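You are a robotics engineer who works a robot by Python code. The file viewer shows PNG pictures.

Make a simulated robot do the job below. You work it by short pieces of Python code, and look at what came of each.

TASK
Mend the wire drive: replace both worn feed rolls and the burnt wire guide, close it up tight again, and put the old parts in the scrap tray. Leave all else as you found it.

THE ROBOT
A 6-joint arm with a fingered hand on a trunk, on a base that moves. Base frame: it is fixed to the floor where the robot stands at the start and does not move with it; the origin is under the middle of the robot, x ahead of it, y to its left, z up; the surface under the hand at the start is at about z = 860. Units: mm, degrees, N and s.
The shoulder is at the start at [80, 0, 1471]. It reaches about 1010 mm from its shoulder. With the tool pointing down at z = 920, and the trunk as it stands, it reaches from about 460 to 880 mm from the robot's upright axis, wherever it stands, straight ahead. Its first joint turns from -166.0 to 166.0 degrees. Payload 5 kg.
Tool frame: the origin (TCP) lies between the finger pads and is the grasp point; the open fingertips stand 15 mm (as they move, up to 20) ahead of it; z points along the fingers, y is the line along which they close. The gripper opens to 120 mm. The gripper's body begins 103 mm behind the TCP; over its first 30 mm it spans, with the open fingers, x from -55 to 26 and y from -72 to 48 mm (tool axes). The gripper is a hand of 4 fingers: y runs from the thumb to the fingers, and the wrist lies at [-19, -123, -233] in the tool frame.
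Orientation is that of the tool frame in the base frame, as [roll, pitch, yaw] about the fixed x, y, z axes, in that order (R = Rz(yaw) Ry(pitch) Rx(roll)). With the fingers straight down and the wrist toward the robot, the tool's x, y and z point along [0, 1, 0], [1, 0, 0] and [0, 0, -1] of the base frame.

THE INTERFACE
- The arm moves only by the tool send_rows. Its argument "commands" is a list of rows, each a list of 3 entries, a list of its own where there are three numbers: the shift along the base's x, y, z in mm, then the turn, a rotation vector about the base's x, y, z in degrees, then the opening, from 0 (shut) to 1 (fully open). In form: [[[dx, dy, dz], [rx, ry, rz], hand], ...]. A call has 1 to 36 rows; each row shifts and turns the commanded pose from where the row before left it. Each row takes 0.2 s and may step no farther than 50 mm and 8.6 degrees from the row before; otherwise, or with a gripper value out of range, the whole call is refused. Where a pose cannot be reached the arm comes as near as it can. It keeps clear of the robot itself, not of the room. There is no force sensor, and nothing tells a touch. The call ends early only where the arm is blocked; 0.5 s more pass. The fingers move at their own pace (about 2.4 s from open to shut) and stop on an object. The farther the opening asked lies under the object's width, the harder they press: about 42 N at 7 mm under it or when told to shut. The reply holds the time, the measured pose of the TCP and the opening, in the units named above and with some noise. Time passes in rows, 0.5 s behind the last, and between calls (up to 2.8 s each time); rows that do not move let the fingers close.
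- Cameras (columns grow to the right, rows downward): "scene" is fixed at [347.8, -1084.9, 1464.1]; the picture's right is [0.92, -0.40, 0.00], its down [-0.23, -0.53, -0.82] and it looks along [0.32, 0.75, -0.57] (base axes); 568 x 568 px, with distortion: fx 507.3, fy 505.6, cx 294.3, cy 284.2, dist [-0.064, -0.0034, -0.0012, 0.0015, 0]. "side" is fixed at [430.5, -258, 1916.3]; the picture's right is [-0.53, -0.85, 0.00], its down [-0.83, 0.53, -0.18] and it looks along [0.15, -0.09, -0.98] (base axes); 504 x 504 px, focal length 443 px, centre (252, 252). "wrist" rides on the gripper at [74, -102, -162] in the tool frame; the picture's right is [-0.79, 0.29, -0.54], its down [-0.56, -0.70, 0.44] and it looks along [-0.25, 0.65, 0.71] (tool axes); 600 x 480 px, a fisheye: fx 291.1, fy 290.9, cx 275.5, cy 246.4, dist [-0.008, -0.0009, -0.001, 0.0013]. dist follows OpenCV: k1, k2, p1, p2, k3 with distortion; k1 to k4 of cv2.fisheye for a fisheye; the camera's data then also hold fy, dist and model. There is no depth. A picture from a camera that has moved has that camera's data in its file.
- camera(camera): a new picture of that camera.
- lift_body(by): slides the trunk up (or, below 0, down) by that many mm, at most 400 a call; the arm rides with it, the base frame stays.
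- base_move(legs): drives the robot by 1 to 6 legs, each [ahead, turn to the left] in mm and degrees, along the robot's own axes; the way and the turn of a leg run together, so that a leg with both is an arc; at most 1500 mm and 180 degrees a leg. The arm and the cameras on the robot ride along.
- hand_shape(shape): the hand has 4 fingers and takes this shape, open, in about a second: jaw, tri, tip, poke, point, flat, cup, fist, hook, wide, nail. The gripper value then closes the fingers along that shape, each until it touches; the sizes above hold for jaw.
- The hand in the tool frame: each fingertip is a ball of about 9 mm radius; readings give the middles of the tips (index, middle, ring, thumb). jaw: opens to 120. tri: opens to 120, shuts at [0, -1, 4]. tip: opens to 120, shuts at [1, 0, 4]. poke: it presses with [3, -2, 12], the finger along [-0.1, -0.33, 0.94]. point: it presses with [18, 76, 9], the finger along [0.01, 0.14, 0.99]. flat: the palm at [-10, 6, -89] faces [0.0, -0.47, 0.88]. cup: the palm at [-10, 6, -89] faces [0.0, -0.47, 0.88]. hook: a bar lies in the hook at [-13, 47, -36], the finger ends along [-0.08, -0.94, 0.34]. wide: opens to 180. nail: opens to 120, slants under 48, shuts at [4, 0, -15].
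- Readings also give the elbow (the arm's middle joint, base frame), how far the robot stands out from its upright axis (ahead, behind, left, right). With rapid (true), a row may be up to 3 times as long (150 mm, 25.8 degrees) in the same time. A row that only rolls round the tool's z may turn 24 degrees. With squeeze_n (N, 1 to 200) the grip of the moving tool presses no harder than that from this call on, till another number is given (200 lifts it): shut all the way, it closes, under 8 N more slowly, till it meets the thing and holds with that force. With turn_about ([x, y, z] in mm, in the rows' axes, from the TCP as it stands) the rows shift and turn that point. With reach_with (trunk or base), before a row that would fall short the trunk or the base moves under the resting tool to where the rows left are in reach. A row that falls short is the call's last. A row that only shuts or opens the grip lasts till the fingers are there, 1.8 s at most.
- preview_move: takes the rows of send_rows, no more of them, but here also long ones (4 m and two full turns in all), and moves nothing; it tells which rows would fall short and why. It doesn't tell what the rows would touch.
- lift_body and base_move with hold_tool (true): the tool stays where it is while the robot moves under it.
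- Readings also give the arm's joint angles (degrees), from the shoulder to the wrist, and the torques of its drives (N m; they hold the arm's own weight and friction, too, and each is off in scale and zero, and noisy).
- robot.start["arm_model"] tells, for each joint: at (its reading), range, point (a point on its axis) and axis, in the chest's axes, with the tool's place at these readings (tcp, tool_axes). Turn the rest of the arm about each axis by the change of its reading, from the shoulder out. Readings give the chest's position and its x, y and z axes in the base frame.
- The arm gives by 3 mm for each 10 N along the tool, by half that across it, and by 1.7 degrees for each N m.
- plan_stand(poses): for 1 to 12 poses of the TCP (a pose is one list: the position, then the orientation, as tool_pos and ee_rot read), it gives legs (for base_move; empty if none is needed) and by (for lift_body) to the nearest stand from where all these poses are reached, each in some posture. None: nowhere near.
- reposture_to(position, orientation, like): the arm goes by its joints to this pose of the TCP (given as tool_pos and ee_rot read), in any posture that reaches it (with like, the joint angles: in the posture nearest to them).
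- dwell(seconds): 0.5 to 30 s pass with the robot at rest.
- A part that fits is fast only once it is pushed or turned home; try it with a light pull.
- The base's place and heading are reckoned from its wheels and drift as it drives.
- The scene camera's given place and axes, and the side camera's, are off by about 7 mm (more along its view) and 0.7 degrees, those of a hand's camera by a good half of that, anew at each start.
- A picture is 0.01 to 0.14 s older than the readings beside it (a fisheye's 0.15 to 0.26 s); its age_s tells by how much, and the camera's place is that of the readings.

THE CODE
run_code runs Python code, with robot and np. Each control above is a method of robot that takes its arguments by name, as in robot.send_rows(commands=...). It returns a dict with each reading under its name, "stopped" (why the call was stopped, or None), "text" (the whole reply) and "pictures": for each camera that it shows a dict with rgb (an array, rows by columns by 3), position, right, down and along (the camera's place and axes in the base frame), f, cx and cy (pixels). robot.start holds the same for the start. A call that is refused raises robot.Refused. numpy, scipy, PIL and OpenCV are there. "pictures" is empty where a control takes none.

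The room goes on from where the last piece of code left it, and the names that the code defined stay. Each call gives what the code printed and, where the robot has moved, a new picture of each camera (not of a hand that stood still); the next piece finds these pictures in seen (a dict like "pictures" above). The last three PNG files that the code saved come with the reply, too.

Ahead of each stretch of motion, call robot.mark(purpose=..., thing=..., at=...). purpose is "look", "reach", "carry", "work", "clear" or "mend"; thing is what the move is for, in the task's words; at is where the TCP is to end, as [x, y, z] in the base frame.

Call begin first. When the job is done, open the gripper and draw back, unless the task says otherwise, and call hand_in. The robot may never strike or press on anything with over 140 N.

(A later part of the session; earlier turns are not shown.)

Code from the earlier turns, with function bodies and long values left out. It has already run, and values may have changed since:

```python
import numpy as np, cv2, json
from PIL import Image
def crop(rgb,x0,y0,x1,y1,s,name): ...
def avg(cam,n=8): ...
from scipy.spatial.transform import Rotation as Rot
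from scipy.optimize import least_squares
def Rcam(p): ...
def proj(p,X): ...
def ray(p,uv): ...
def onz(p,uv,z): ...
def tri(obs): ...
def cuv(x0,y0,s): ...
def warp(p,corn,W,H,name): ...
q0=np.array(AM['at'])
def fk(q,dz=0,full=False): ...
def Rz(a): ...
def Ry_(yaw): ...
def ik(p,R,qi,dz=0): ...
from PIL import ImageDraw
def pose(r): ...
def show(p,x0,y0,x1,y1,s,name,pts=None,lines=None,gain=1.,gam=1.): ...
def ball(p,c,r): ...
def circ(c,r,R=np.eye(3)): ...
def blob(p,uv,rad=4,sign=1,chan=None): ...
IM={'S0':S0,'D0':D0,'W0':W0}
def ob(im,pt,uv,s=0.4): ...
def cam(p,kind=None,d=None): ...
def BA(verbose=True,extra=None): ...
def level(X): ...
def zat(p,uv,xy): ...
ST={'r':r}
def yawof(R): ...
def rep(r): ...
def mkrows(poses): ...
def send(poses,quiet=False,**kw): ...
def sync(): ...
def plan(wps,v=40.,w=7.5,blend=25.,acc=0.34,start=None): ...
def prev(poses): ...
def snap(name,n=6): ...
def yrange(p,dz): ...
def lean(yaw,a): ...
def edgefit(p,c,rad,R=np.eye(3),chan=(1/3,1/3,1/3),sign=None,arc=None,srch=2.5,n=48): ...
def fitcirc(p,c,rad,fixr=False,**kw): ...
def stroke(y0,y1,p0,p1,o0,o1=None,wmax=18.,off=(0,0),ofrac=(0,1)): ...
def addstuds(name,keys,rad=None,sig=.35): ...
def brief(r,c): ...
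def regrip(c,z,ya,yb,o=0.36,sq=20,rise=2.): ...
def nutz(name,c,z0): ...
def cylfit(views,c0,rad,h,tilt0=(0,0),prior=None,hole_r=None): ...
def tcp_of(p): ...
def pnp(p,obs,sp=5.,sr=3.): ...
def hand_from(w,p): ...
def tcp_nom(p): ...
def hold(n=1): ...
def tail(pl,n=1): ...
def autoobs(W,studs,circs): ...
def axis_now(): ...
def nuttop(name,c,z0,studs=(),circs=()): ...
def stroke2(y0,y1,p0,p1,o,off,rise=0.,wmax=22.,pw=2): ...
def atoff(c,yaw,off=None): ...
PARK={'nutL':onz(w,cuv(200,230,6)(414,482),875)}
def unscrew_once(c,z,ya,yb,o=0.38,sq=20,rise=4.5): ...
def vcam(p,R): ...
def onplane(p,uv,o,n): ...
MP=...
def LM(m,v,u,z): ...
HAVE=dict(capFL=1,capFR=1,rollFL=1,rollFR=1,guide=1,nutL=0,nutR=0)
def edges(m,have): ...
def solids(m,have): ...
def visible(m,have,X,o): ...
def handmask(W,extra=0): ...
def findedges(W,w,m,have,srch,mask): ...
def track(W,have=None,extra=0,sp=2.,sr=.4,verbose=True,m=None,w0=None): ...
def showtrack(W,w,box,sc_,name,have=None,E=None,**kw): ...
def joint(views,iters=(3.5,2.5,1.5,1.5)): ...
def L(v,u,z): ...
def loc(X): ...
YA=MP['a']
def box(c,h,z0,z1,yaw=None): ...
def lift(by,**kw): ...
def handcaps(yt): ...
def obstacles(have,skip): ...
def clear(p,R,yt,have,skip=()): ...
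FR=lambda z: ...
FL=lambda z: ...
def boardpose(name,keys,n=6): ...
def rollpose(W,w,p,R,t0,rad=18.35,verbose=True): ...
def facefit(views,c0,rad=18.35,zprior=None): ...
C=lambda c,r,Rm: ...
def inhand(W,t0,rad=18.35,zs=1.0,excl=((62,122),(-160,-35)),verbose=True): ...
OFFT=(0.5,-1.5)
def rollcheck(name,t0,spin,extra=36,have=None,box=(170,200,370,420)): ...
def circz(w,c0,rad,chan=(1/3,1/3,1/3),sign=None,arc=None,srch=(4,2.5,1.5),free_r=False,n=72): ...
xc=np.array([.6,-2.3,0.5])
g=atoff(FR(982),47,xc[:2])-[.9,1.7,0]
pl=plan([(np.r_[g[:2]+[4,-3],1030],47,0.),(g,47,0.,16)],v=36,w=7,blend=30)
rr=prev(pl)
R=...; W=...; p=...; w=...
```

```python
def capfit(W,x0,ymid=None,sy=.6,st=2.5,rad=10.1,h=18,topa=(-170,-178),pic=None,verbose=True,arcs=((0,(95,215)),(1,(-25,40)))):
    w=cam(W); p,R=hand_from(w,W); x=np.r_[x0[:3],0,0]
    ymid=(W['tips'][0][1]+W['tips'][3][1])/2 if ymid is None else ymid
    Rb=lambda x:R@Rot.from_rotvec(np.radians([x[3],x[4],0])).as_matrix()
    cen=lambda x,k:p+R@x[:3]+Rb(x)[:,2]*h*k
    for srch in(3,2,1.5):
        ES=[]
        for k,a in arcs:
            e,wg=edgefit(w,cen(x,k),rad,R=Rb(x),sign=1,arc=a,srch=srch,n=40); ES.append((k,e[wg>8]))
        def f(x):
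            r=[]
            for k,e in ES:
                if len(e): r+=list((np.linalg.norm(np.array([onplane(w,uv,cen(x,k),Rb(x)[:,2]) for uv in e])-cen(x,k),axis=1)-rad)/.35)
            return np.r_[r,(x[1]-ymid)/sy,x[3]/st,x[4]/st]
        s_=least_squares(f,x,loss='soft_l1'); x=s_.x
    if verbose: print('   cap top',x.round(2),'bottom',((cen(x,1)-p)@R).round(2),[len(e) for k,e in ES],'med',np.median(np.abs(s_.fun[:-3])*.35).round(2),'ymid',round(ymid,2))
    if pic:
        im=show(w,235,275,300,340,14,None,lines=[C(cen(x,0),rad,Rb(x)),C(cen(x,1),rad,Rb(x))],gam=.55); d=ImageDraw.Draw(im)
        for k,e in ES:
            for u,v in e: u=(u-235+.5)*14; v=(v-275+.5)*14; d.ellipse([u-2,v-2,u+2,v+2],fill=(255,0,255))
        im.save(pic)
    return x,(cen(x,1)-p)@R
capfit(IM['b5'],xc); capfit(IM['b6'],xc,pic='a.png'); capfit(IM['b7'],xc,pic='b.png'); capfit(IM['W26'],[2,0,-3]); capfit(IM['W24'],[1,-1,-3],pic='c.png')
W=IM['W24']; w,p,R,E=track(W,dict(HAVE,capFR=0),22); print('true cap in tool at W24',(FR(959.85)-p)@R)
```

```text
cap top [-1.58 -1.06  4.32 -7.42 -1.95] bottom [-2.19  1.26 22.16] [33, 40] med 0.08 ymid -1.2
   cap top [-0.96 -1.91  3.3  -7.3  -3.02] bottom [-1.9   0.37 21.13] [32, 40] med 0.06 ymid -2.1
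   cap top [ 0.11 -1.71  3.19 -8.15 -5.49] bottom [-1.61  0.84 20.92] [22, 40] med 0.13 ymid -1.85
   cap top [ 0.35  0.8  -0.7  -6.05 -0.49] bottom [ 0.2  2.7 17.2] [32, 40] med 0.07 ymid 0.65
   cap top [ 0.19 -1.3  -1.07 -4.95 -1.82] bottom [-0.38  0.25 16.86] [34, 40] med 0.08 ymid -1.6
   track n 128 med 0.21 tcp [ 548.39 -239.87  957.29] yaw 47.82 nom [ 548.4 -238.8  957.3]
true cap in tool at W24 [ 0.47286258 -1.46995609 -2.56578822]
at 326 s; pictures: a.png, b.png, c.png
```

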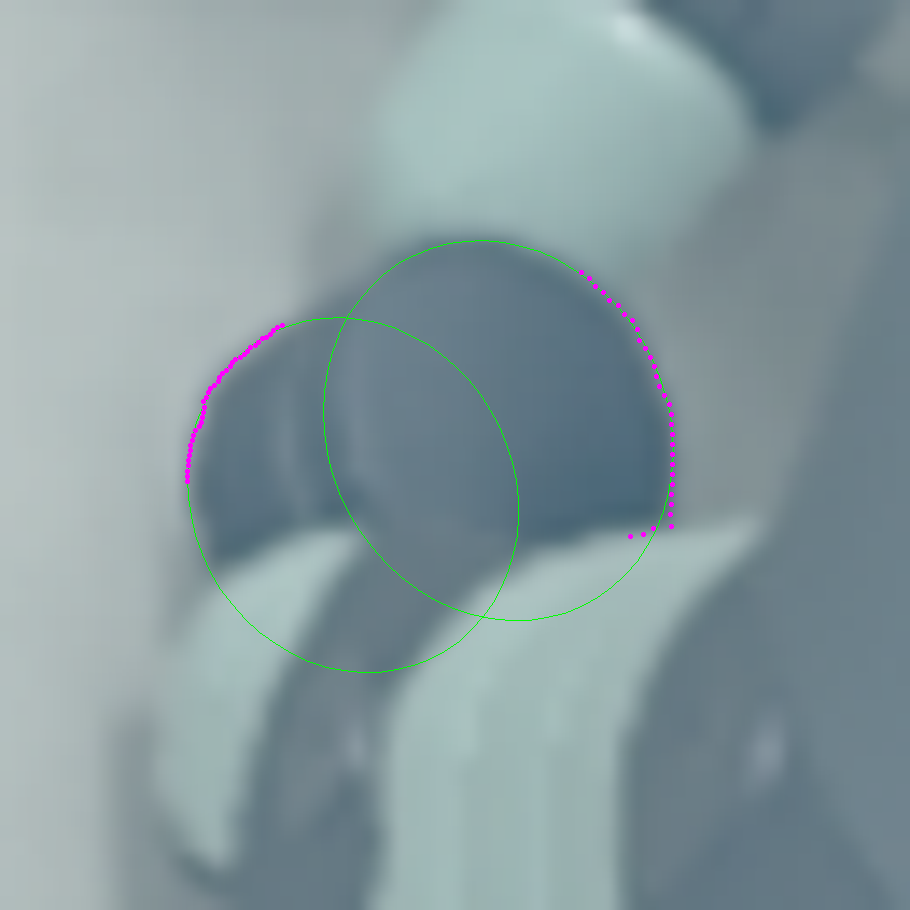

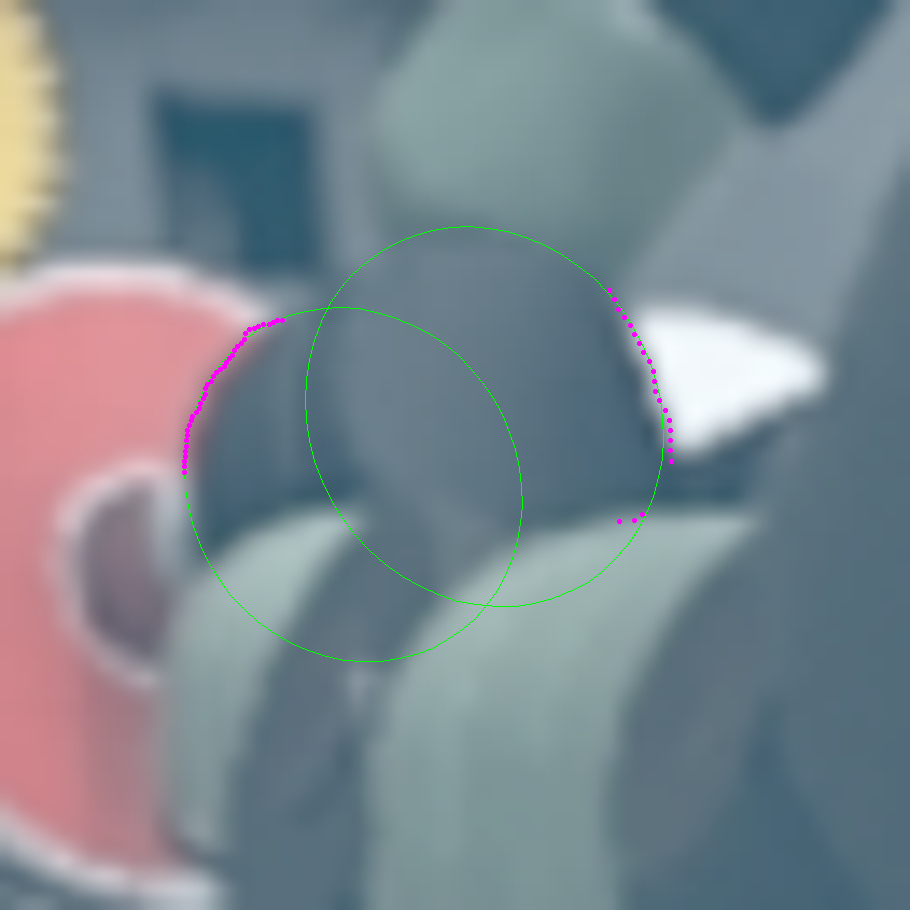

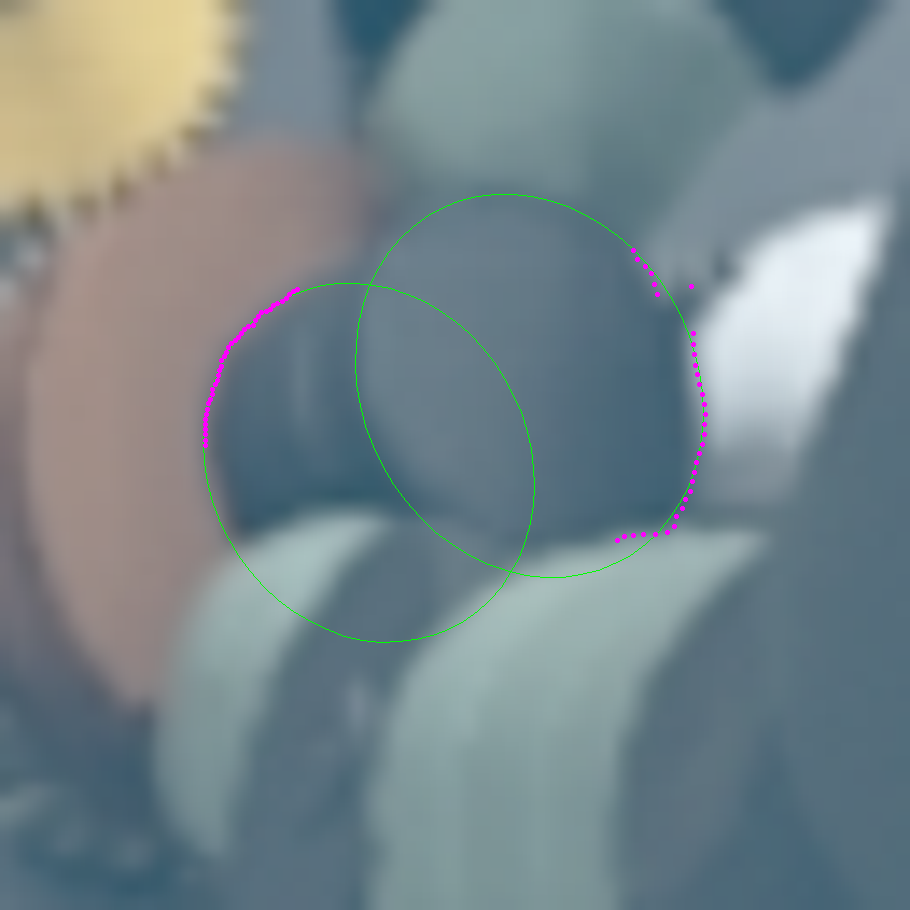

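```python
W=IM['b7']; w,p,R,E=track(W,HAVE,22)
xb=np.array([-.7,-1.2,17.6]); cb=p+R@xb; d=FR(cb[2])-cb; print(cb,d)
t1=ST['p']+[d[0],d[1],-8]; t2=t1+[0,0,-7.5]
r=send(tail(plan([(t1,None,0.,6),(t2,None,0.,2.5)],v=6,acc=.6,blend=2),2))
W=snap('b8',12); w,p,R,E=track(W,HAVE,22); print('tcp-cmd',p-ST['p'],'spindle in tool',(FR(950)-p)@R)
capfit(W,[0,-1.7,3],pic='a.png')
```

```text
track n 144 med 0.19 tcp [ 548.07 -240.08  981.76] yaw 46.97 nom [ 547.1 -240.   981.8]
[ 547.71268317 -241.40298049  964.1631268 ] [-0.67298481  0.75677921  0.        ]
t 327.3 pos [ 546.9 -238.9  967.8] yaw 46.9 err [-0.6  1.4  1.3] [-0.1 -0.1 -0.1] w 16.3 stop None trunk 30.0
   tips [[1.8, 15.6, 3.9], [-11.6, -3.0, -69.4], [-33.5, -4.6, -78.1], [0.7, -18.9, 3.5]] q [40.7, 21.2, 0.0, 81.7, 37.4, -98.8, -80.3] tq [-0.43, 20.44, -1.57, 8.84, 1.02, 0.31, -0.06]
   track n 129 med 0.21 tcp [ 547.42 -238.54  968.64] yaw 46.91 nom [ 547.3 -237.3  968.2]
tcp-cmd [-0.05845582  1.78074583  2.14304433] spindle in tool [-1.18729183 -1.77089236 18.64437414]
   cap top [-0.35 -1.38  2.91 -8.73 -5.7 ] bottom [-2.13  1.34 20.62] [28, 40] med 0.11 ymid -1.65
at 327 s; pictures: scene, wrist, side, a.png
```

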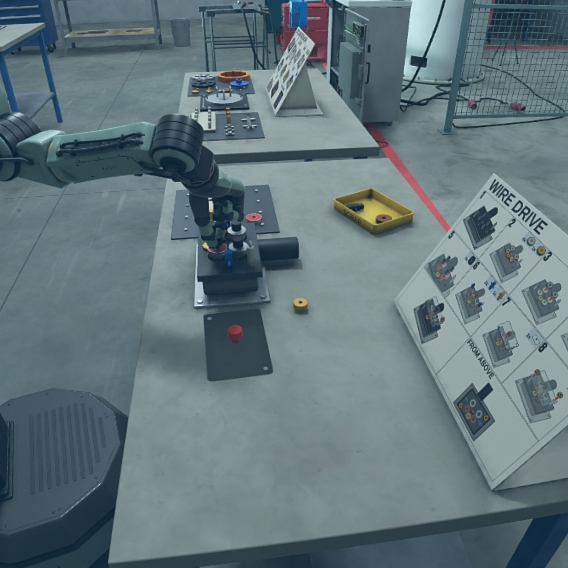

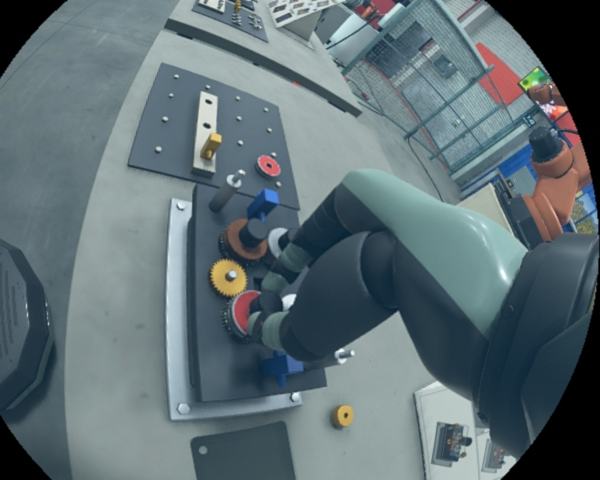

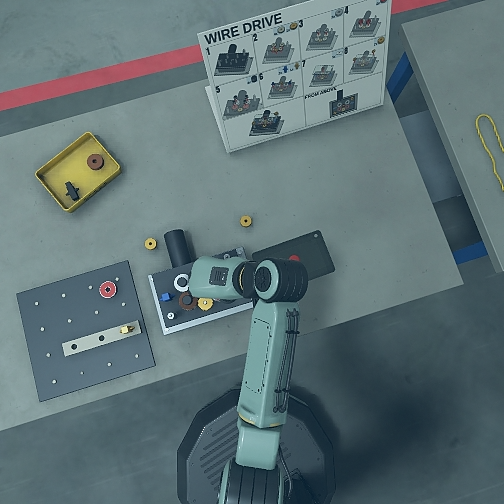

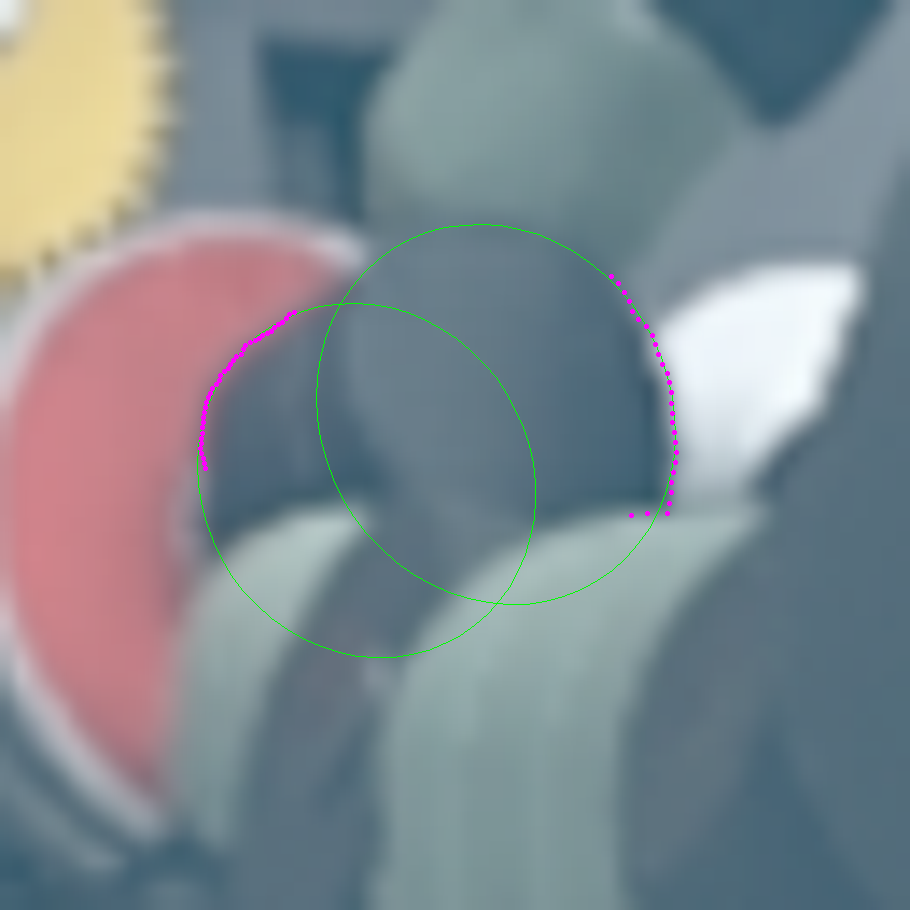

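```python
robot.mark(purpose='work',thing='right roll cap',at=FR(960).round(1).tolist())
t1=ST['p']+ST['R']@np.array([-1.0,-.6,0.3]); t2=t1+[0,0,-3]
r=send(tail([(t1,ST['R'],0.),(t1+[0,0,-1],ST['R'],0.),(t1+[0,0,-2],ST['R'],0.),(t2,ST['R'],0.)],2),squeeze_n=12)
W=snap('b9',12); w,p,R,E=track(W,HAVE,22); print('tcp-cmd',p-ST['p'],'spindle in tool',(FR(950)-p)@R)
capfit(W,[0,-1.7,3],pic='a.png')
```

```text
t 328.6 pos [ 546.4 -238.7  964.1] yaw 46.9 err [-1.4  2.7  0.9] [ 0.  -0.  -0.1] w 15.8 stop None trunk 30.0
   tips [[2.6, 15.1, 4.6], [-11.6, -3.0, -69.4], [-33.5, -4.6, -78.1], [0.7, -18.9, 3.5]] q [40.8, 21.2, 0.0, 81.0, 37.4, -98.3, -80.8] tq [-0.14, 21.54, -1.05, 9.55, 1.53, 0.36, -0.15]
   track n 130 med 0.22 tcp [ 547.58 -239.56  964.52] yaw 46.94 nom [ 547.  -238.7  963.1]
tcp-cmd [-0.21488093  1.87991649  1.31652381] spindle in tool [-0.38569399 -1.15286763 14.51656022]
   cap top [-0.13 -1.7   2.42 -6.69 -3.48] bottom [-1.22  0.39 20.26] [28, 40] med 0.09 ymid -1.9
at 329 s; pictures: scene, wrist, side, a.png
```

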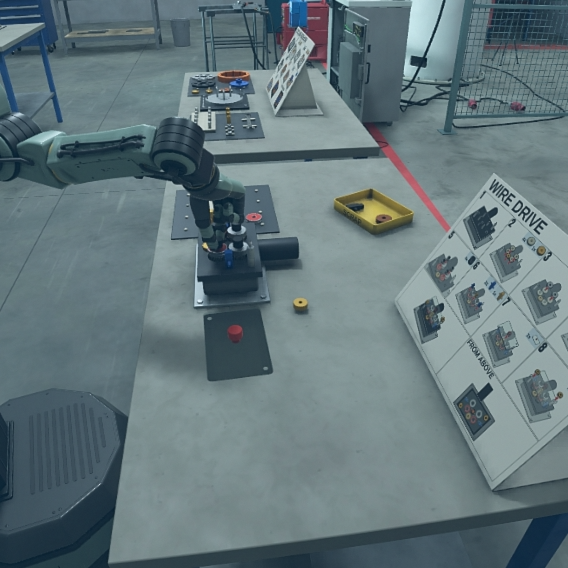

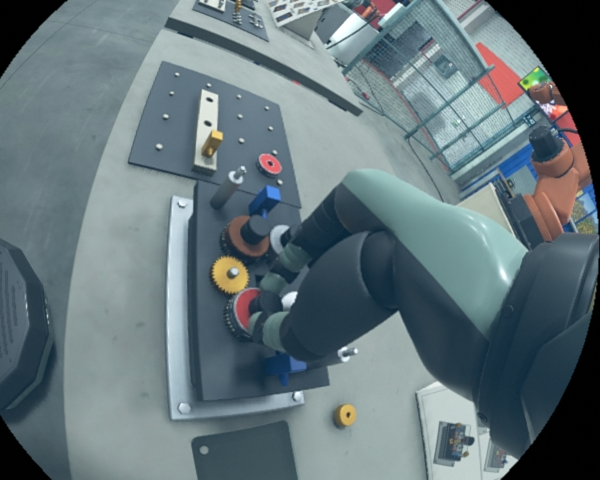

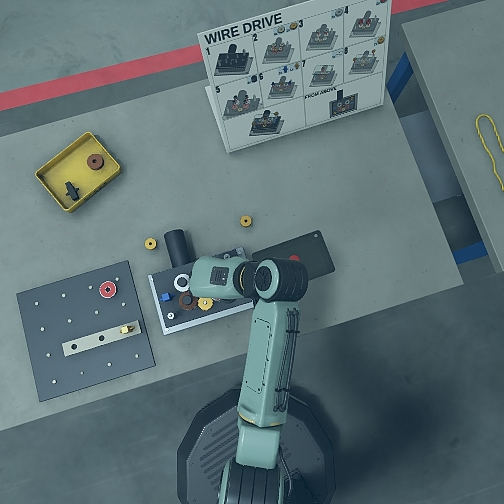

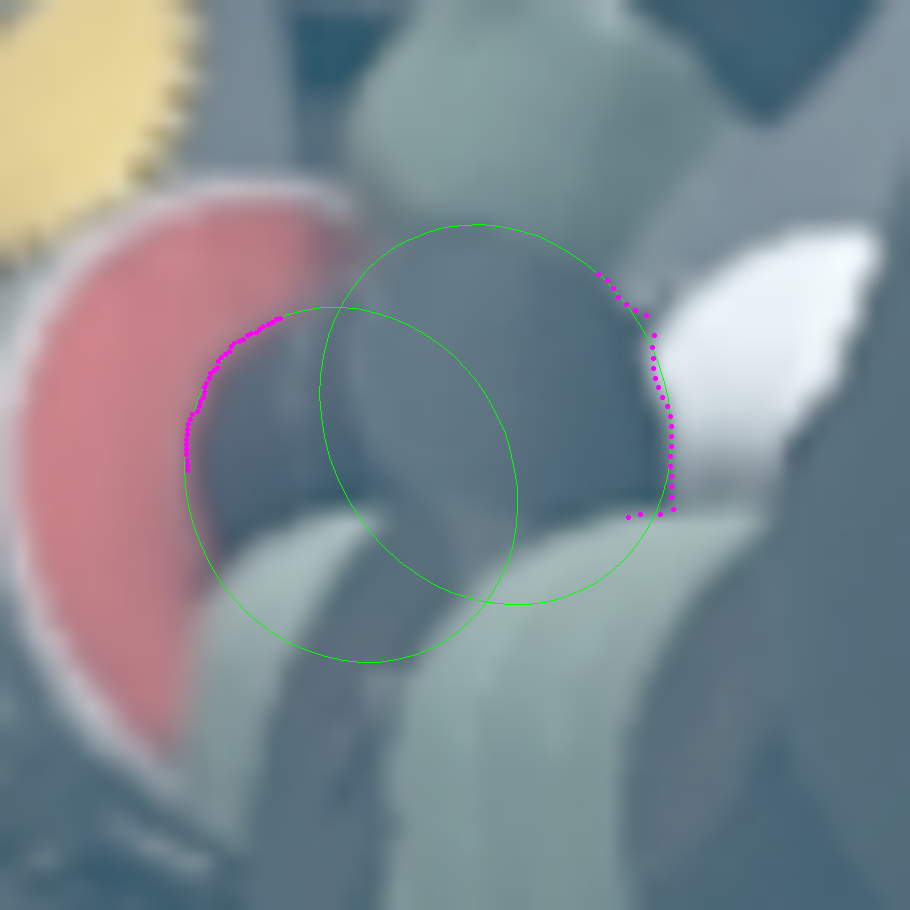

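```python
t1=ST['p']+[0,0,-7.5]
r=send(tail(plan([(t1,None,0.)],v=2.2,acc=.9),2),squeeze_n=24)
W=snap('b10',12); w,p,R,E=track(W,HAVE,22); print('tcp-cmd',p-ST['p'],'seated top in tool',(FR(959.85)-p)@R)
x,b=capfit(W,[0,-1.7,3],pic='a.png'); print('top z (bias-corrected)',(p+R@(x[:3]-[-.28,.17,1.5]))[2])
```

```text
t 330.1 pos [ 546.9 -238.8  959.9] yaw 47.2 err [-0.9  2.6  4.2] [ 0.  -0.3  0.2] w 13.5 stop None trunk 30.0
   tips [[1.5, 14.2, 5.9], [-11.6, -3.0, -69.4], [-33.5, -4.6, -78.1], [5.3, -19.0, 3.1]] q [40.8, 21.3, 0.0, 79.9, 37.6, -97.6, -81.6] tq [0.55, 19.8, -1.89, 7.25, 0.21, 0.64, -0.33]
   track n 128 med 0.24 tcp [ 548.12 -239.33  960.45] yaw 47.12 nom [ 546.3 -239.   960.5]
tcp-cmd [0.32059511 2.10898147 4.74501358] seated top in tool [-0.10810727 -1.69986713  0.59150267]
   cap top [ 0.05 -2.24  1.49 -5.38 -3.45] bottom [-1.03 -0.55 19.37] [19, 40] med 0.09 ymid -2.4
top z (bias-corrected) 960.4549783237821
at 330 s; pictures: scene, wrist, side, a.png
```

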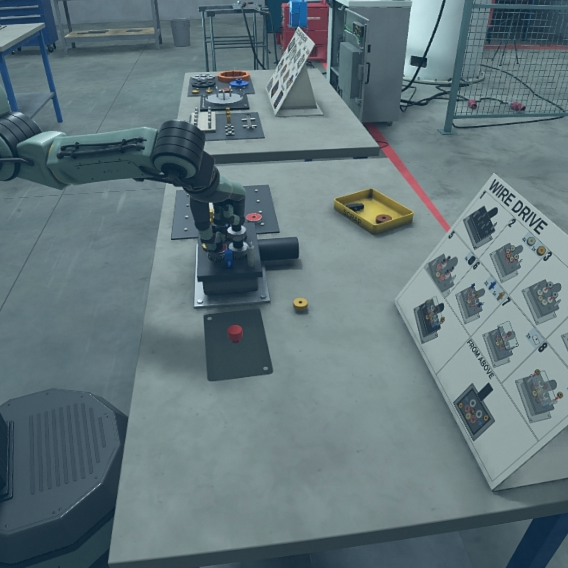

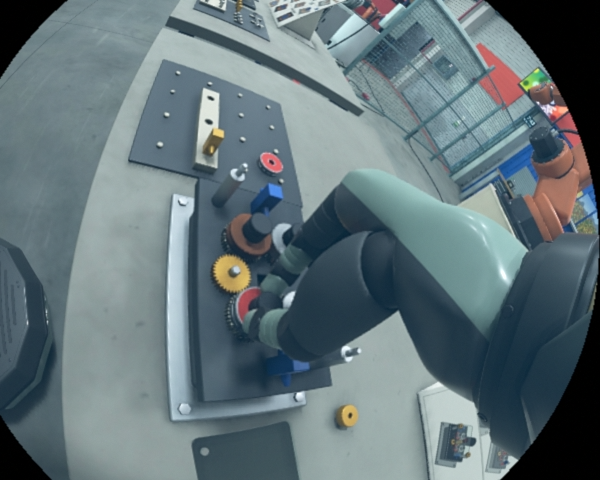

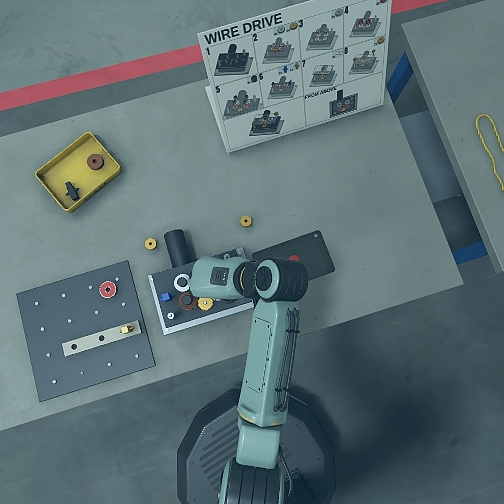

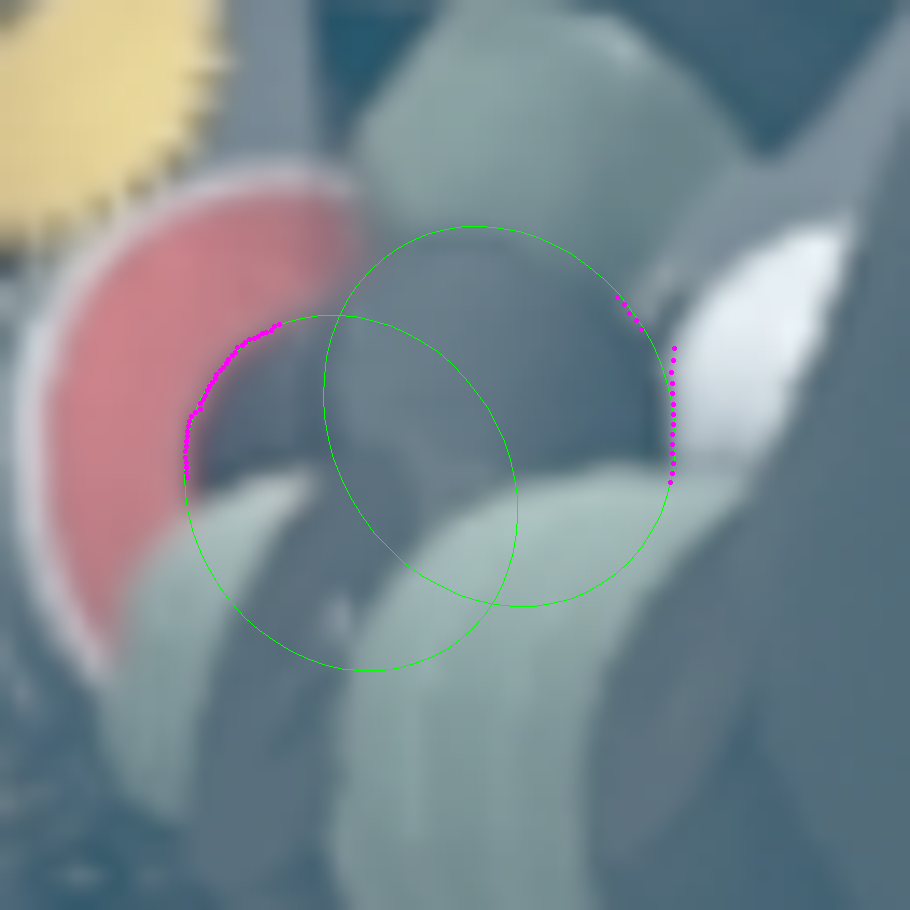

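```python
robot.mark(purpose='clear',thing='right roll cap',at=(ST['p']+[0,0,4.5]).round(1).tolist())
t1=ST['p']+[0,0,4.0]
r=send([(t1,ST['R'],0.),(t1,ST['R'],.29),(t1+[0,0,5],ST['R'],.29),(t1+[0,0,12],ST['R'],.29),(t1+[0,0,16],ST['R'],.29),(t1+[0,0,16],ST['R'],.29)],squeeze_n=10)
W=snap('b11',12); w,p,R,E=track(W,HAVE,0)
def capz(W,w,spin,zs=np.arange(957.5,964.1,.25),verbose=True):
    best=None
    c0=spin(959.85); e,wg=edgefit(w,c0,10.1,srch=2.5,n=72); e=e[wg>6]
    m=handmask(W); 
    f=lambda x:(np.linalg.norm(np.array([onz(w,uv,x[0]) for uv in e]).reshape(-1,3)[:,:2]-c0[:2],axis=1)-10.1)/.2
    s_=least_squares(f,[959.85],loss='cauchy'); 
    if verbose: print('cap z',s_.x.round(2),len(e),(np.median(np.abs(s_.fun))*.2).round(2))
    return s_.x[0]
capz(W,w,FR); capz(W,w,FL)
W2=IM['W23']; w2,p2,R2,E2=track(W2,dict(HAVE,capFR=0),0); capz(W2,w2,FR); capz(W2,w2,FL)
a=show(w,205,205,305,355,6,None,lines=[C(FR(959.85),10.1,np.eye(3)),C(FL(959.85),10.1,np.eye(3)),C(FR(943.5),10.1,np.eye(3))],gam=.55)
b=show(w2,205,205,305,355,6,None,lines=[C(FR(959.85),10.1,np.eye(3)),C(FL(959.85),10.1,np.eye(3)),C(FR(943.5),10.1,np.eye(3))],gam=.55)
o=Image.new('RGB',(1200,900)); o.paste(a,(0,0)); o.paste(b,(600,0)); o.save('a.png')
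```

```text
t 332.5 pos [ 548.2 -240.8  977.1] yaw 47.0 err [0.4 0.6 1.4] [ 0.  -0.1  0. ] w 36.4 stop None trunk 30.0
   tips [[1.1, 26.9, 5.6], [-12.2, -5.5, -55.9], [-32.8, -9.0, -65.4], [1.6, -27.9, 3.1]] q [40.8, 21.5, 0.0, 82.6, 37.6, -99.8, -79.8] tq [0.19, 22.63, -1.56, 9.93, 1.46, 0.13, -0.09]
   track n 139 med 0.17 tcp [ 548.24 -240.12  975.7 ] yaw 47.06 nom [ 549.4 -240.9  975.7]
cap z [958.85] 65 0.36
cap z [959.75] 60 0.31
   track n 132 med 0.22 tcp [ 548.1  -239.52  958.59] yaw 47.89 nom [ 547.9 -239.8  956.8]
cap z [959.37] 59 0.47
cap z [959.95] 55 0.45
at 332 s; pictures: scene, wrist, side, a.png
```

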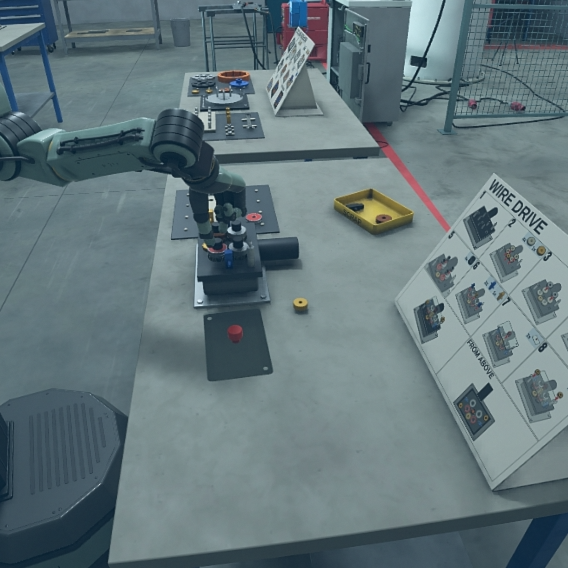

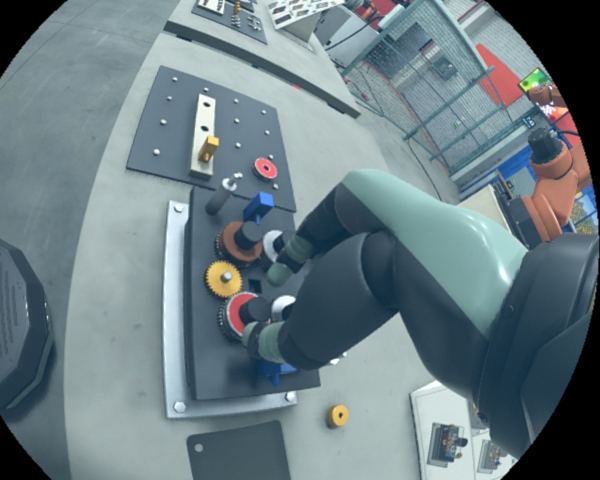

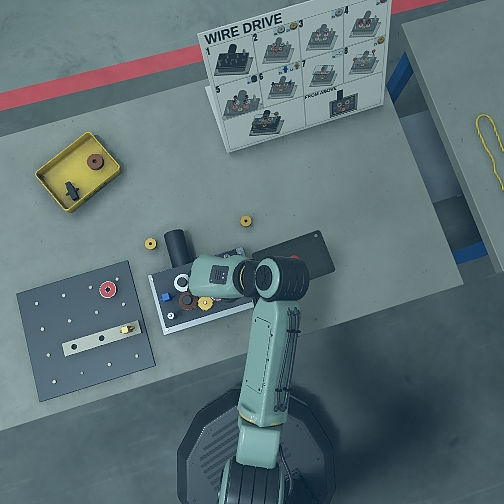

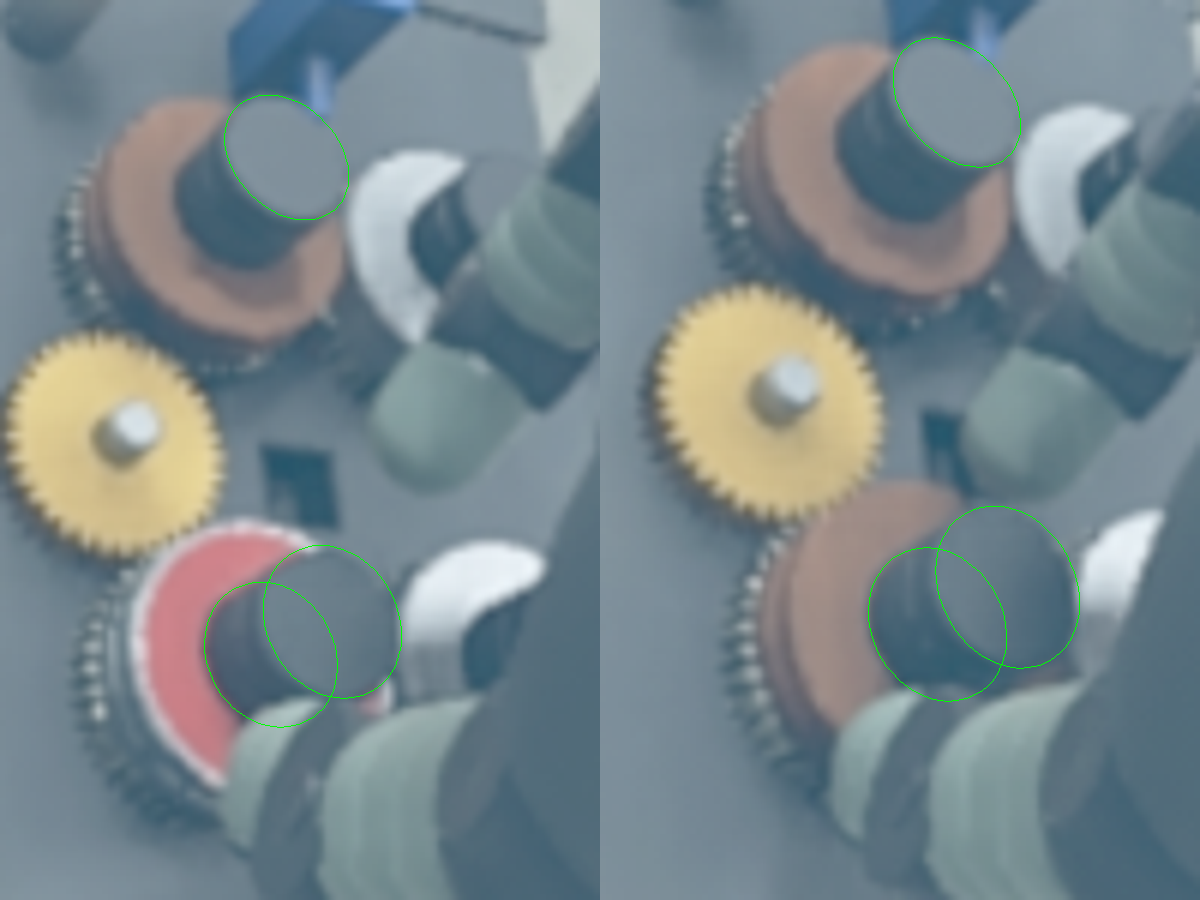

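```python
HAVE['capFR']=1
for yw in range(-125,106,10):
    print(yw,clear(atoff(FL(959),yw,OFFT),Ry_(yw),25,HAVE,skip=('capFL','rollFL')),clear(atoff(FL(943),yw,OFFT),Ry_(yw),31,dict(HAVE,capFL=0),skip=('rollFL','gFL')))
print(PARK)
```

```text
-125 (np.float64(1.9), 'tt', 'blueL') (np.float64(-7.0), 'it', 'pins')
-115 (np.float64(3.4), 'tt', 'blueL') (np.float64(-3.1), 'tm', 'blueL')
-105 (np.float64(6.6), 'tt', 'blueL') (np.float64(-1.0), 'it', 'pin')
-95 (np.float64(5.5), 'tt', 'postL') (np.float64(-1.0), 'tm', 'postL')
-85 (np.float64(3.4), 'tt', 'postL') (np.float64(-4.7), 'tm', 'postL')
-75 (np.float64(2.9), 'tt', 'postL') (np.float64(-5.7), 'tm', 'postL')
-65 (np.float64(4.2), 'tt', 'postL') (np.float64(-3.4), 'tm', 'postL')
-55 (np.float64(4.4), 'it', 'PL') (np.float64(-4.5), 'it', 'PL')
-45 (np.float64(-0.9), 'it', 'cPL') (np.float64(-9.7), 'it', 'PL')
-35 (np.float64(-5.6), 'it', 'cPL') (np.float64(-9.7), 'it', 'PL')
-25 (np.float64(-8.8), 'it', 'cPL') (np.float64(-10.6), 'ip', 'cPL')
-15 (np.float64(-9.3), 'it', 'cPL') (np.float64(-10.6), 'ip', 'cPL')
-5 (np.float64(-7.2), 'it', 'cPL') (np.float64(-10.6), 'ip', 'cPL')
5 (np.float64(-2.8), 'it', 'cPL') (np.float64(-9.7), 'it', 'PL')
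15 (np.float64(2.4), 'it', 'cPL') (np.float64(-8.3), 'it', 'PL')
25 (np.float64(3.3), 'it', 'blueL') (np.float64(-8.0), 'it', 'nozL')
35 (np.float64(0.2), 'it', 'blueL') (np.float64(-9.5), 'it', 'nozL')
45 (np.float64(-2.3), 'it', 'blueL') (np.float64(-10.6), 'ip', 'blueL')
55 (np.float64(-2.7), 'it', 'blueL') (np.float64(-8.9), 'ip', 'blueL')
65 (np.float64(0.6), 'it', 'blueL') (np.float64(-2.0), 'it', 'blueL')
75 (np.float64(3.9), 'it', 'postL') (np.float64(-0.1), 'mid', 'blueL')
85 (np.float64(-1.2), 'ip', 'postL') (np.float64(-5.8), 'ip', 'postL')
95 (np.float64(-5.6), 'ip', 'studL') (np.float64(-10.8), 'ip', 'studL')
105 (np.float64(-5.1), 'ip', 'studL') (np.float64(-10.7), 'ip', 'postL')
{'nutL': array([ 724.05605207, -158.88492464,  875.        ]), 'capFR': array([ 693.27779553, -315.41425234,  879.        ])}
at 332 s; pictures: none, as the robot has not moved
```

```python
def caps2(yt):
    Cp=handcaps(yt); out=list(Cp)
    for n,a,b,ra,rb in Cp:
        if n in('it','tt'):
            u=(np.array(a)-np.array(b)); u/=np.linalg.norm(u); out.append((n+'x',np.array(a)+5.5*u,np.array(a),7.,9.))
    out.append(('midp',[-13,40,-25],[-13,45,-80],10.5,11)); out.append(('ringp',[-33,29,-32],[-33,40,-85],10.5,11))
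    return out
def clear2(p,R,yt,have,skip=(),k=3):
    O=obstacles(have,skip); res={}
    for n,a,b,ra,rb in caps2(yt):
        t=np.linspace(0,1,9)[:,None]; X=p+(np.array(a)*(1-t)+np.array(b)*t)@R.T; r_=ra*(1-t[:,0])+rb*t[:,0]
        ca,sa=np.cos(np.radians(YA)),np.sin(np.radians(YA)); dx,dy=X[:,0]-MP['x'],X[:,1]-MP['y']; v=dx*ca+dy*sa; u=-dx*sa+dy*ca
        for o in O:
            dh=np.maximum(np.hypot(v-o[2],u-o[3])-o[4],0) if o[1]=='c' else np.hypot(np.maximum(abs(v-o[2])-o[4],0),np.maximum(abs(u-o[3])-o[5],0))
            res[(n,o[0])]=float((np.hypot(dh,np.maximum(X[:,2]-o[-1],0))-r_).min())
    return [(round(d,1),)+kk for kk,d in sorted(res.items(),key=lambda z:z[1])[:k]]
def Ryb(yaw,b,a=0): return Ry_(yaw)@Rot.from_euler('y',b,degrees=True).as_matrix()@Rot.from_euler('x',a,degrees=True).as_matrix()
GP=np.array([.5,-1.3,3.6])
print('check FR',clear2(FR(941.9-4.6)-Ry_(46)@GP,Ry_(46),27,dict(HAVE,capFR=0),skip=('rollFR',),k=5))
H=dict(HAVE,capFL=0); out=[]
for yw in list(range(-115,-50,3))+list(range(58,90,3)):
    for b in range(-35,36,5):
        R_=Ryb(yw,b); p_=FL(941.9-3.5)-R_@GP; cl=clear2(p_,R_,31,H,skip=('rollFL','gFL'))
        out.append((cl[0][0],yw,b,cl))
out.sort(key=lambda z:-z[0])
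qn=np.array(ST['r']['joint angles'],float)
for o in out[:14]+[o for o in out if o[2]==0][:3]+[o for o in out if o[1]>0][:4]:
    R_=Ryb(o[1],o[2]); p_=FL(938.4)-R_@GP; q,e=ik(p_,R_,q0.copy(),60); print(o,round(e,1),q.round(0))
```

```text
check FR [(-2.7, 'itx', 'gFR'), (-1.4, 'ttx', 'gFR'), (-0.2, 'it', 'gFR'), (-0.2, 'tt', 'gFR'), (2.4, 'ring', 'cPR')]
(1.0, -64, 15, [(1.0, 'it', 'PL'), (1.3, 'ring', 'capFR'), (1.3, 'ringp', 'capFR')]) 0.0 [ 16.  -1.   0. 104. -20. -68.  55.]
(0.5, -67, 20, [(0.5, 'tt', 'postL'), (1.0, 'ttx', 'postL'), (1.3, 'tm', 'postL')]) 0.0 [ 17.  -3.   0. 104. -19. -65.  60.]
(0.4, -64, 20, [(0.4, 'ring', 'capFR'), (0.4, 'ringp', 'capFR'), (0.9, 'it', 'PL')]) 0.0 [ 18.  -3.   0. 105. -16. -63.  55.]
(0.1, -67, 15, [(0.1, 'tm', 'postL'), (0.1, 'tt', 'postL'), (1.0, 'ttx', 'postL')]) 0.0 [ 15.  -0.   0. 103. -22. -70.  59.]
(-0.0, -64, 10, [(-0.0, 'tm', 'postL'), (0.4, 'tt', 'postL'), (1.0, 'it', 'PL')]) 0.0 [ 14.   1.   0. 102. -23. -73.  54.]
(-0.1, -85, -25, [(-0.1, 'itx', 'pin'), (-0.0, 'tt', 'postL'), (0.5, 'ttx', 'postL')]) 0.0 [   5.   27.    0.   66.  -42. -105.   65.]
(-0.1, -85, -20, [(-0.1, 'tt', 'postL'), (0.2, 'itx', 'pin'), (0.5, 'ttx', 'postL')]) 0.0 [   5.   23.    0.   72.  -41. -104.   66.]
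(-0.4, -85, -30, [(-0.4, 'itx', 'pin'), (0.0, 'tt', 'postL'), (0.5, 'ttx', 'postL')]) 0.0 [   5.   30.    0.   59.  -43. -106.   64.]
(-0.4, -70, 20, [(-0.4, 'tt', 'postL'), (-0.1, 'tm', 'postL'), (0.3, 'ttx', 'postL')]) 0.0 [ 15.  -2.   0. 104. -21. -66.  64.]
(-0.5, -82, -35, [(-0.5, 'tt', 'postL'), (-0.0, 'ttx', 'postL'), (0.1, 'tm', 'blueL')]) 0.0 [   4.   33.    0.   53.  -45. -106.   61.]
(-0.5, -64, 25, [(-0.5, 'ringp', 'capFR'), (0.3, 'midp', 'capFR'), (0.4, 'ring', 'capFR')]) 0.0 [ 20.  -5.   0. 105. -12. -58.  55.]
(-0.6, -82, -30, [(-0.6, 'tt', 'postL'), (-0.0, 'ttx', 'postL'), (1.0, 'itx', 'pin')]) 0.0 [   4.   29.    0.   61.  -44. -105.   62.]
(-0.6, -67, 25, [(-0.6, 'midp', 'capFR'), (0.5, 'tt', 'postL'), (0.9, 'mid', 'capFR')]) 0.0 [ 18.  -5.   0. 105. -15. -59.  60.]
(-0.6, -61, 10, [(-0.6, 'it', 'PL'), (-0.1, 'itx', 'PL'), (0.4, 'itx', 'gPL')]) 0.0 [ 15.   1.   0. 103. -21. -72.  50.]
(-1.9, -61, 0, [(-1.9, 'tm', 'postL'), (-1.0, 'it', 'PL'), (-0.7, 'tt', 'postL')]) 0.0 [ 11.   5.   0.  99. -28. -80.  49.]
(-2.4, -94, 0, [(-2.4, 'itx', 'pin'), (-1.5, 'tm', 'postL'), (-0.8, 'it', 'pin')]) 0.0 [  6.  14.   0.  87. -37. -98.  81.]
(-2.7, -91, 0, [(-2.7, 'tm', 'postL'), (-1.6, 'tm', 'studL'), (-1.6, 'tt', 'postL')]) 0.0 [  7.  13.   0.  89. -37. -96.  78.]
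(-3.3, 64, -25, [(-3.3, 'ttx', 'pin'), (-2.9, 'tt', 'pins'), (-2.1, 'ttx', 'pins')]) 0.0 [  35.    8.    0.   93.   40.  -84. -105.]
(-3.5, 64, -20, [(-3.5, 'ttx', 'pin'), (-2.7, 'tt', 'pins'), (-2.1, 'ttx', 'pins')]) 0.0 [  34.   11.    0.   90.   39.  -88. -102.]
(-3.5, 67, -20, [(-3.5, 'ttx', 'pin'), (-1.5, 'ip', 'postL'), (-1.5, 'tt', 'pins')]) 0.0 [  35.   12.    0.   89.   40.  -90. -104.]
(-3.5, 82, 5, [(-3.5, 'ttx', 'pin'), (-2.0, 'mid', 'blueL'), (-2.0, 'midp', 'blueL')]) 0.0 [  31.   32.    0.   58.   34. -108. -106.]
at 332 s; pictures: none, as the robot has not moved
```

```python
def caps2(yt):
    Cp=[(n,a,b,ra-.5,rb-.5) for n,a,b,ra,rb in handcaps(yt)]; out=list(Cp)
    for n,a,b,ra,rb in Cp:
        if n in('it','tt'):
            u=(np.array(a)-np.array(b)); u/=np.linalg.norm(u); out.append((n+'x',np.array(a)+3*u,np.array(a),7.5,9.))
    out.append(('midp',[-13,40,-25],[-13,45,-80],10.,11)); out.append(('ringp',[-33,29,-32],[-33,40,-85],10.,11))
    return out
print('check FR',clear2(FR(941.9-4.6)-Ry_(46)@GP,Ry_(46),27,dict(HAVE,capFR=0),skip=('rollFR',),k=3))
out=[]
for yw in list(range(-106,-52,2)):
    for b in range(-20,26,5):
        R_=Ryb(yw,b); p_=FL(941.9-3.5)-R_@GP; cl=clear2(p_,R_,31,H,skip=('rollFL','gFL'))
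        out.append((cl[0][0],yw,b,cl))
out.sort(key=lambda z:-z[0])
for o in out[:16]+[o for o in out if o[2]==0][:4]:
    R_=Ryb(o[1],o[2]); p_=FL(938.4)-R_@GP; q,e=ik(p_,R_,q0.copy(),60); print(o,round(e,1),q.round(0)[5])
```

```text
check FR [(-1.0, 'itx', 'gFR'), (-0.5, 'ttx', 'gFR'), (0.3, 'it', 'gFR')]
(1.5, -64, 15, [(1.5, 'it', 'PL'), (1.5, 'itx', 'PL'), (1.8, 'ring', 'capFR')]) 0.0 -68.0
(1.3, -66, 20, [(1.3, 'tt', 'postL'), (1.3, 'ttx', 'postL'), (2.3, 'tm', 'postL')]) 0.0 -64.0
(1.1, -66, 15, [(1.1, 'tt', 'postL'), (1.1, 'tm', 'postL'), (1.3, 'ttx', 'postL')]) 0.0 -69.0
(0.9, -64, 20, [(0.9, 'ring', 'capFR'), (0.9, 'ringp', 'capFR'), (1.4, 'it', 'PL')]) 0.0 -63.0
(0.7, -86, -20, [(0.7, 'tt', 'postL'), (0.7, 'ttx', 'postL'), (1.2, 'itx', 'pin')]) 0.0 -104.0
(0.7, -68, 20, [(0.7, 'tt', 'postL'), (0.7, 'ttx', 'postL'), (1.3, 'tm', 'postL')]) 0.0 -65.0
(0.6, -88, -15, [(0.6, 'itx', 'pin'), (1.1, 'tt', 'postL'), (1.2, 'tm', 'postL')]) 0.0 -103.0
(0.5, -64, 10, [(0.5, 'tm', 'postL'), (0.9, 'tt', 'postL'), (1.5, 'it', 'PL')]) 0.0 -73.0
(0.4, -88, -20, [(0.4, 'itx', 'pin'), (1.2, 'tt', 'postL'), (1.2, 'ttx', 'postL')]) 0.0 -105.0
(0.4, -62, 10, [(0.4, 'it', 'PL'), (0.4, 'itx', 'PL'), (1.5, 'tm', 'postL')]) 0.0 -72.0
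(0.4, -62, 15, [(0.4, 'it', 'PL'), (0.4, 'itx', 'PL'), (0.7, 'ring', 'capFR')]) 0.0 -67.0
(0.2, -86, -15, [(0.2, 'tm', 'postL'), (0.3, 'tt', 'postL'), (0.7, 'ttx', 'postL')]) 0.0 -102.0
(0.1, -84, -20, [(0.1, 'tt', 'postL'), (0.3, 'ttx', 'postL'), (0.5, 'tm', 'postL')]) 0.0 -103.0
(0.1, -70, 20, [(0.1, 'tt', 'postL'), (0.3, 'ttx', 'postL'), (0.4, 'tm', 'postL')]) 0.0 -66.0
(0.1, -66, 25, [(0.1, 'midp', 'capFR'), (1.3, 'tt', 'postL'), (1.3, 'ttx', 'postL')]) 0.0 -59.0
(0.0, -68, 15, [(0.0, 'tm', 'postL'), (0.2, 'tt', 'postL'), (0.7, 'ttx', 'postL')]) 0.0 -70.0
(-1.1, -60, 0, [(-1.1, 'it', 'PL'), (-1.0, 'tm', 'postL'), (-0.5, 'itx', 'PL')]) 0.0 -79.0
(-1.2, -94, 0, [(-1.2, 'itx', 'pin'), (-1.0, 'tm', 'postL'), (-0.3, 'it', 'pin')]) 0.0 -98.0
(-1.8, -96, 0, [(-1.8, 'itx', 'pin'), (-0.8, 'it', 'pin'), (-0.1, 'tm', 'postL')]) 0.0 -99.0
(-1.8, -92, 0, [(-1.8, 'tm', 'postL'), (-0.7, 'tt', 'postL'), (-0.6, 'tm', 'studL')]) 0.0 -97.0
at 332 s; pictures: none, as the robot has not moved
```

```python
YC=21; OFFC=(1.3,-1.5)
print(clear2(atoff(FL(959.5),YC,OFFC),Ry_(YC),24.5,HAVE,skip=('capFL',)))
g=atoff(FL(959.8),YC,OFFC)-[.5,1.5,0]
pl=plan([(np.r_[ST['p'][:2]+[2,6],990],None,.28),(np.r_[g[:2],990],YC,.255),(g,YC,.255,10)],v=24,w=7.5,blend=12,acc=.4)
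rr=prev(pl); print(len(pl))
if 'short' not in rr['text']:
    robot.mark(purpose='reach',thing='left roll cap',at=g.round(1).tolist())
    r=send(tail(pl,2))
    W=snap('c1',12); w,p,R,E=track(W,HAVE,0); print('cap in tool',(FL(959.85)-p)@R,W['tips']); capz(W,w,FR)
    show(w,190,220,350,400,5.5,'a.png',lines=[C(FL(959.85),10.1,np.eye(3)),C(FR(959.85),10.1,np.eye(3))],gam=.55)
```

```text
[(3.9, 'itx', 'rollFL'), (4.2, 'itx', 'PL'), (4.3, 'ttx', 'rollFL')]
every row is in reach
fingertips at the last pose, as now bent (base frame): [[590.0, -164.0, 955.0], [565.0, -188.0, 1016.0], [568.0, -209.0, 1026.0], [539.0, -184.0, 957.0]]
10
t 334.9 pos [ 565.2 -174.9  960.7] yaw 21.2 err [-1.   2.4  0.9] [-0.2 -0.2  0.2] w 31.7 stop None trunk 30.0
   tips [[1.2, 24.4, 5.6], [-12.2, -5.5, -55.9], [-32.8, -9.0, -65.4], [0.1, -26.0, 2.6]] q [32.1, 9.9, 0.0, 96.5, 29.1, -83.0, -50.8] tq [-0.71, 18.42, -1.63, 10.06, 1.22, 0.93, -0.06]
   track n 132 med 0.2 tcp [ 566.6  -175.15  960.88] yaw 21.42 nom [ 566.  -174.5  960.7]
cap in tool [ 0.71328451 -1.6618882   1.02318873] [[  1.2  24.4   5.6]
 [-12.2  -5.5 -55.9]
 [-32.8  -9.  -65.4]
 [  0.1 -26.    2.6]]
cap z [959.92] 49 0.63
at 335 s; pictures: scene, wrist, side, a.png
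```

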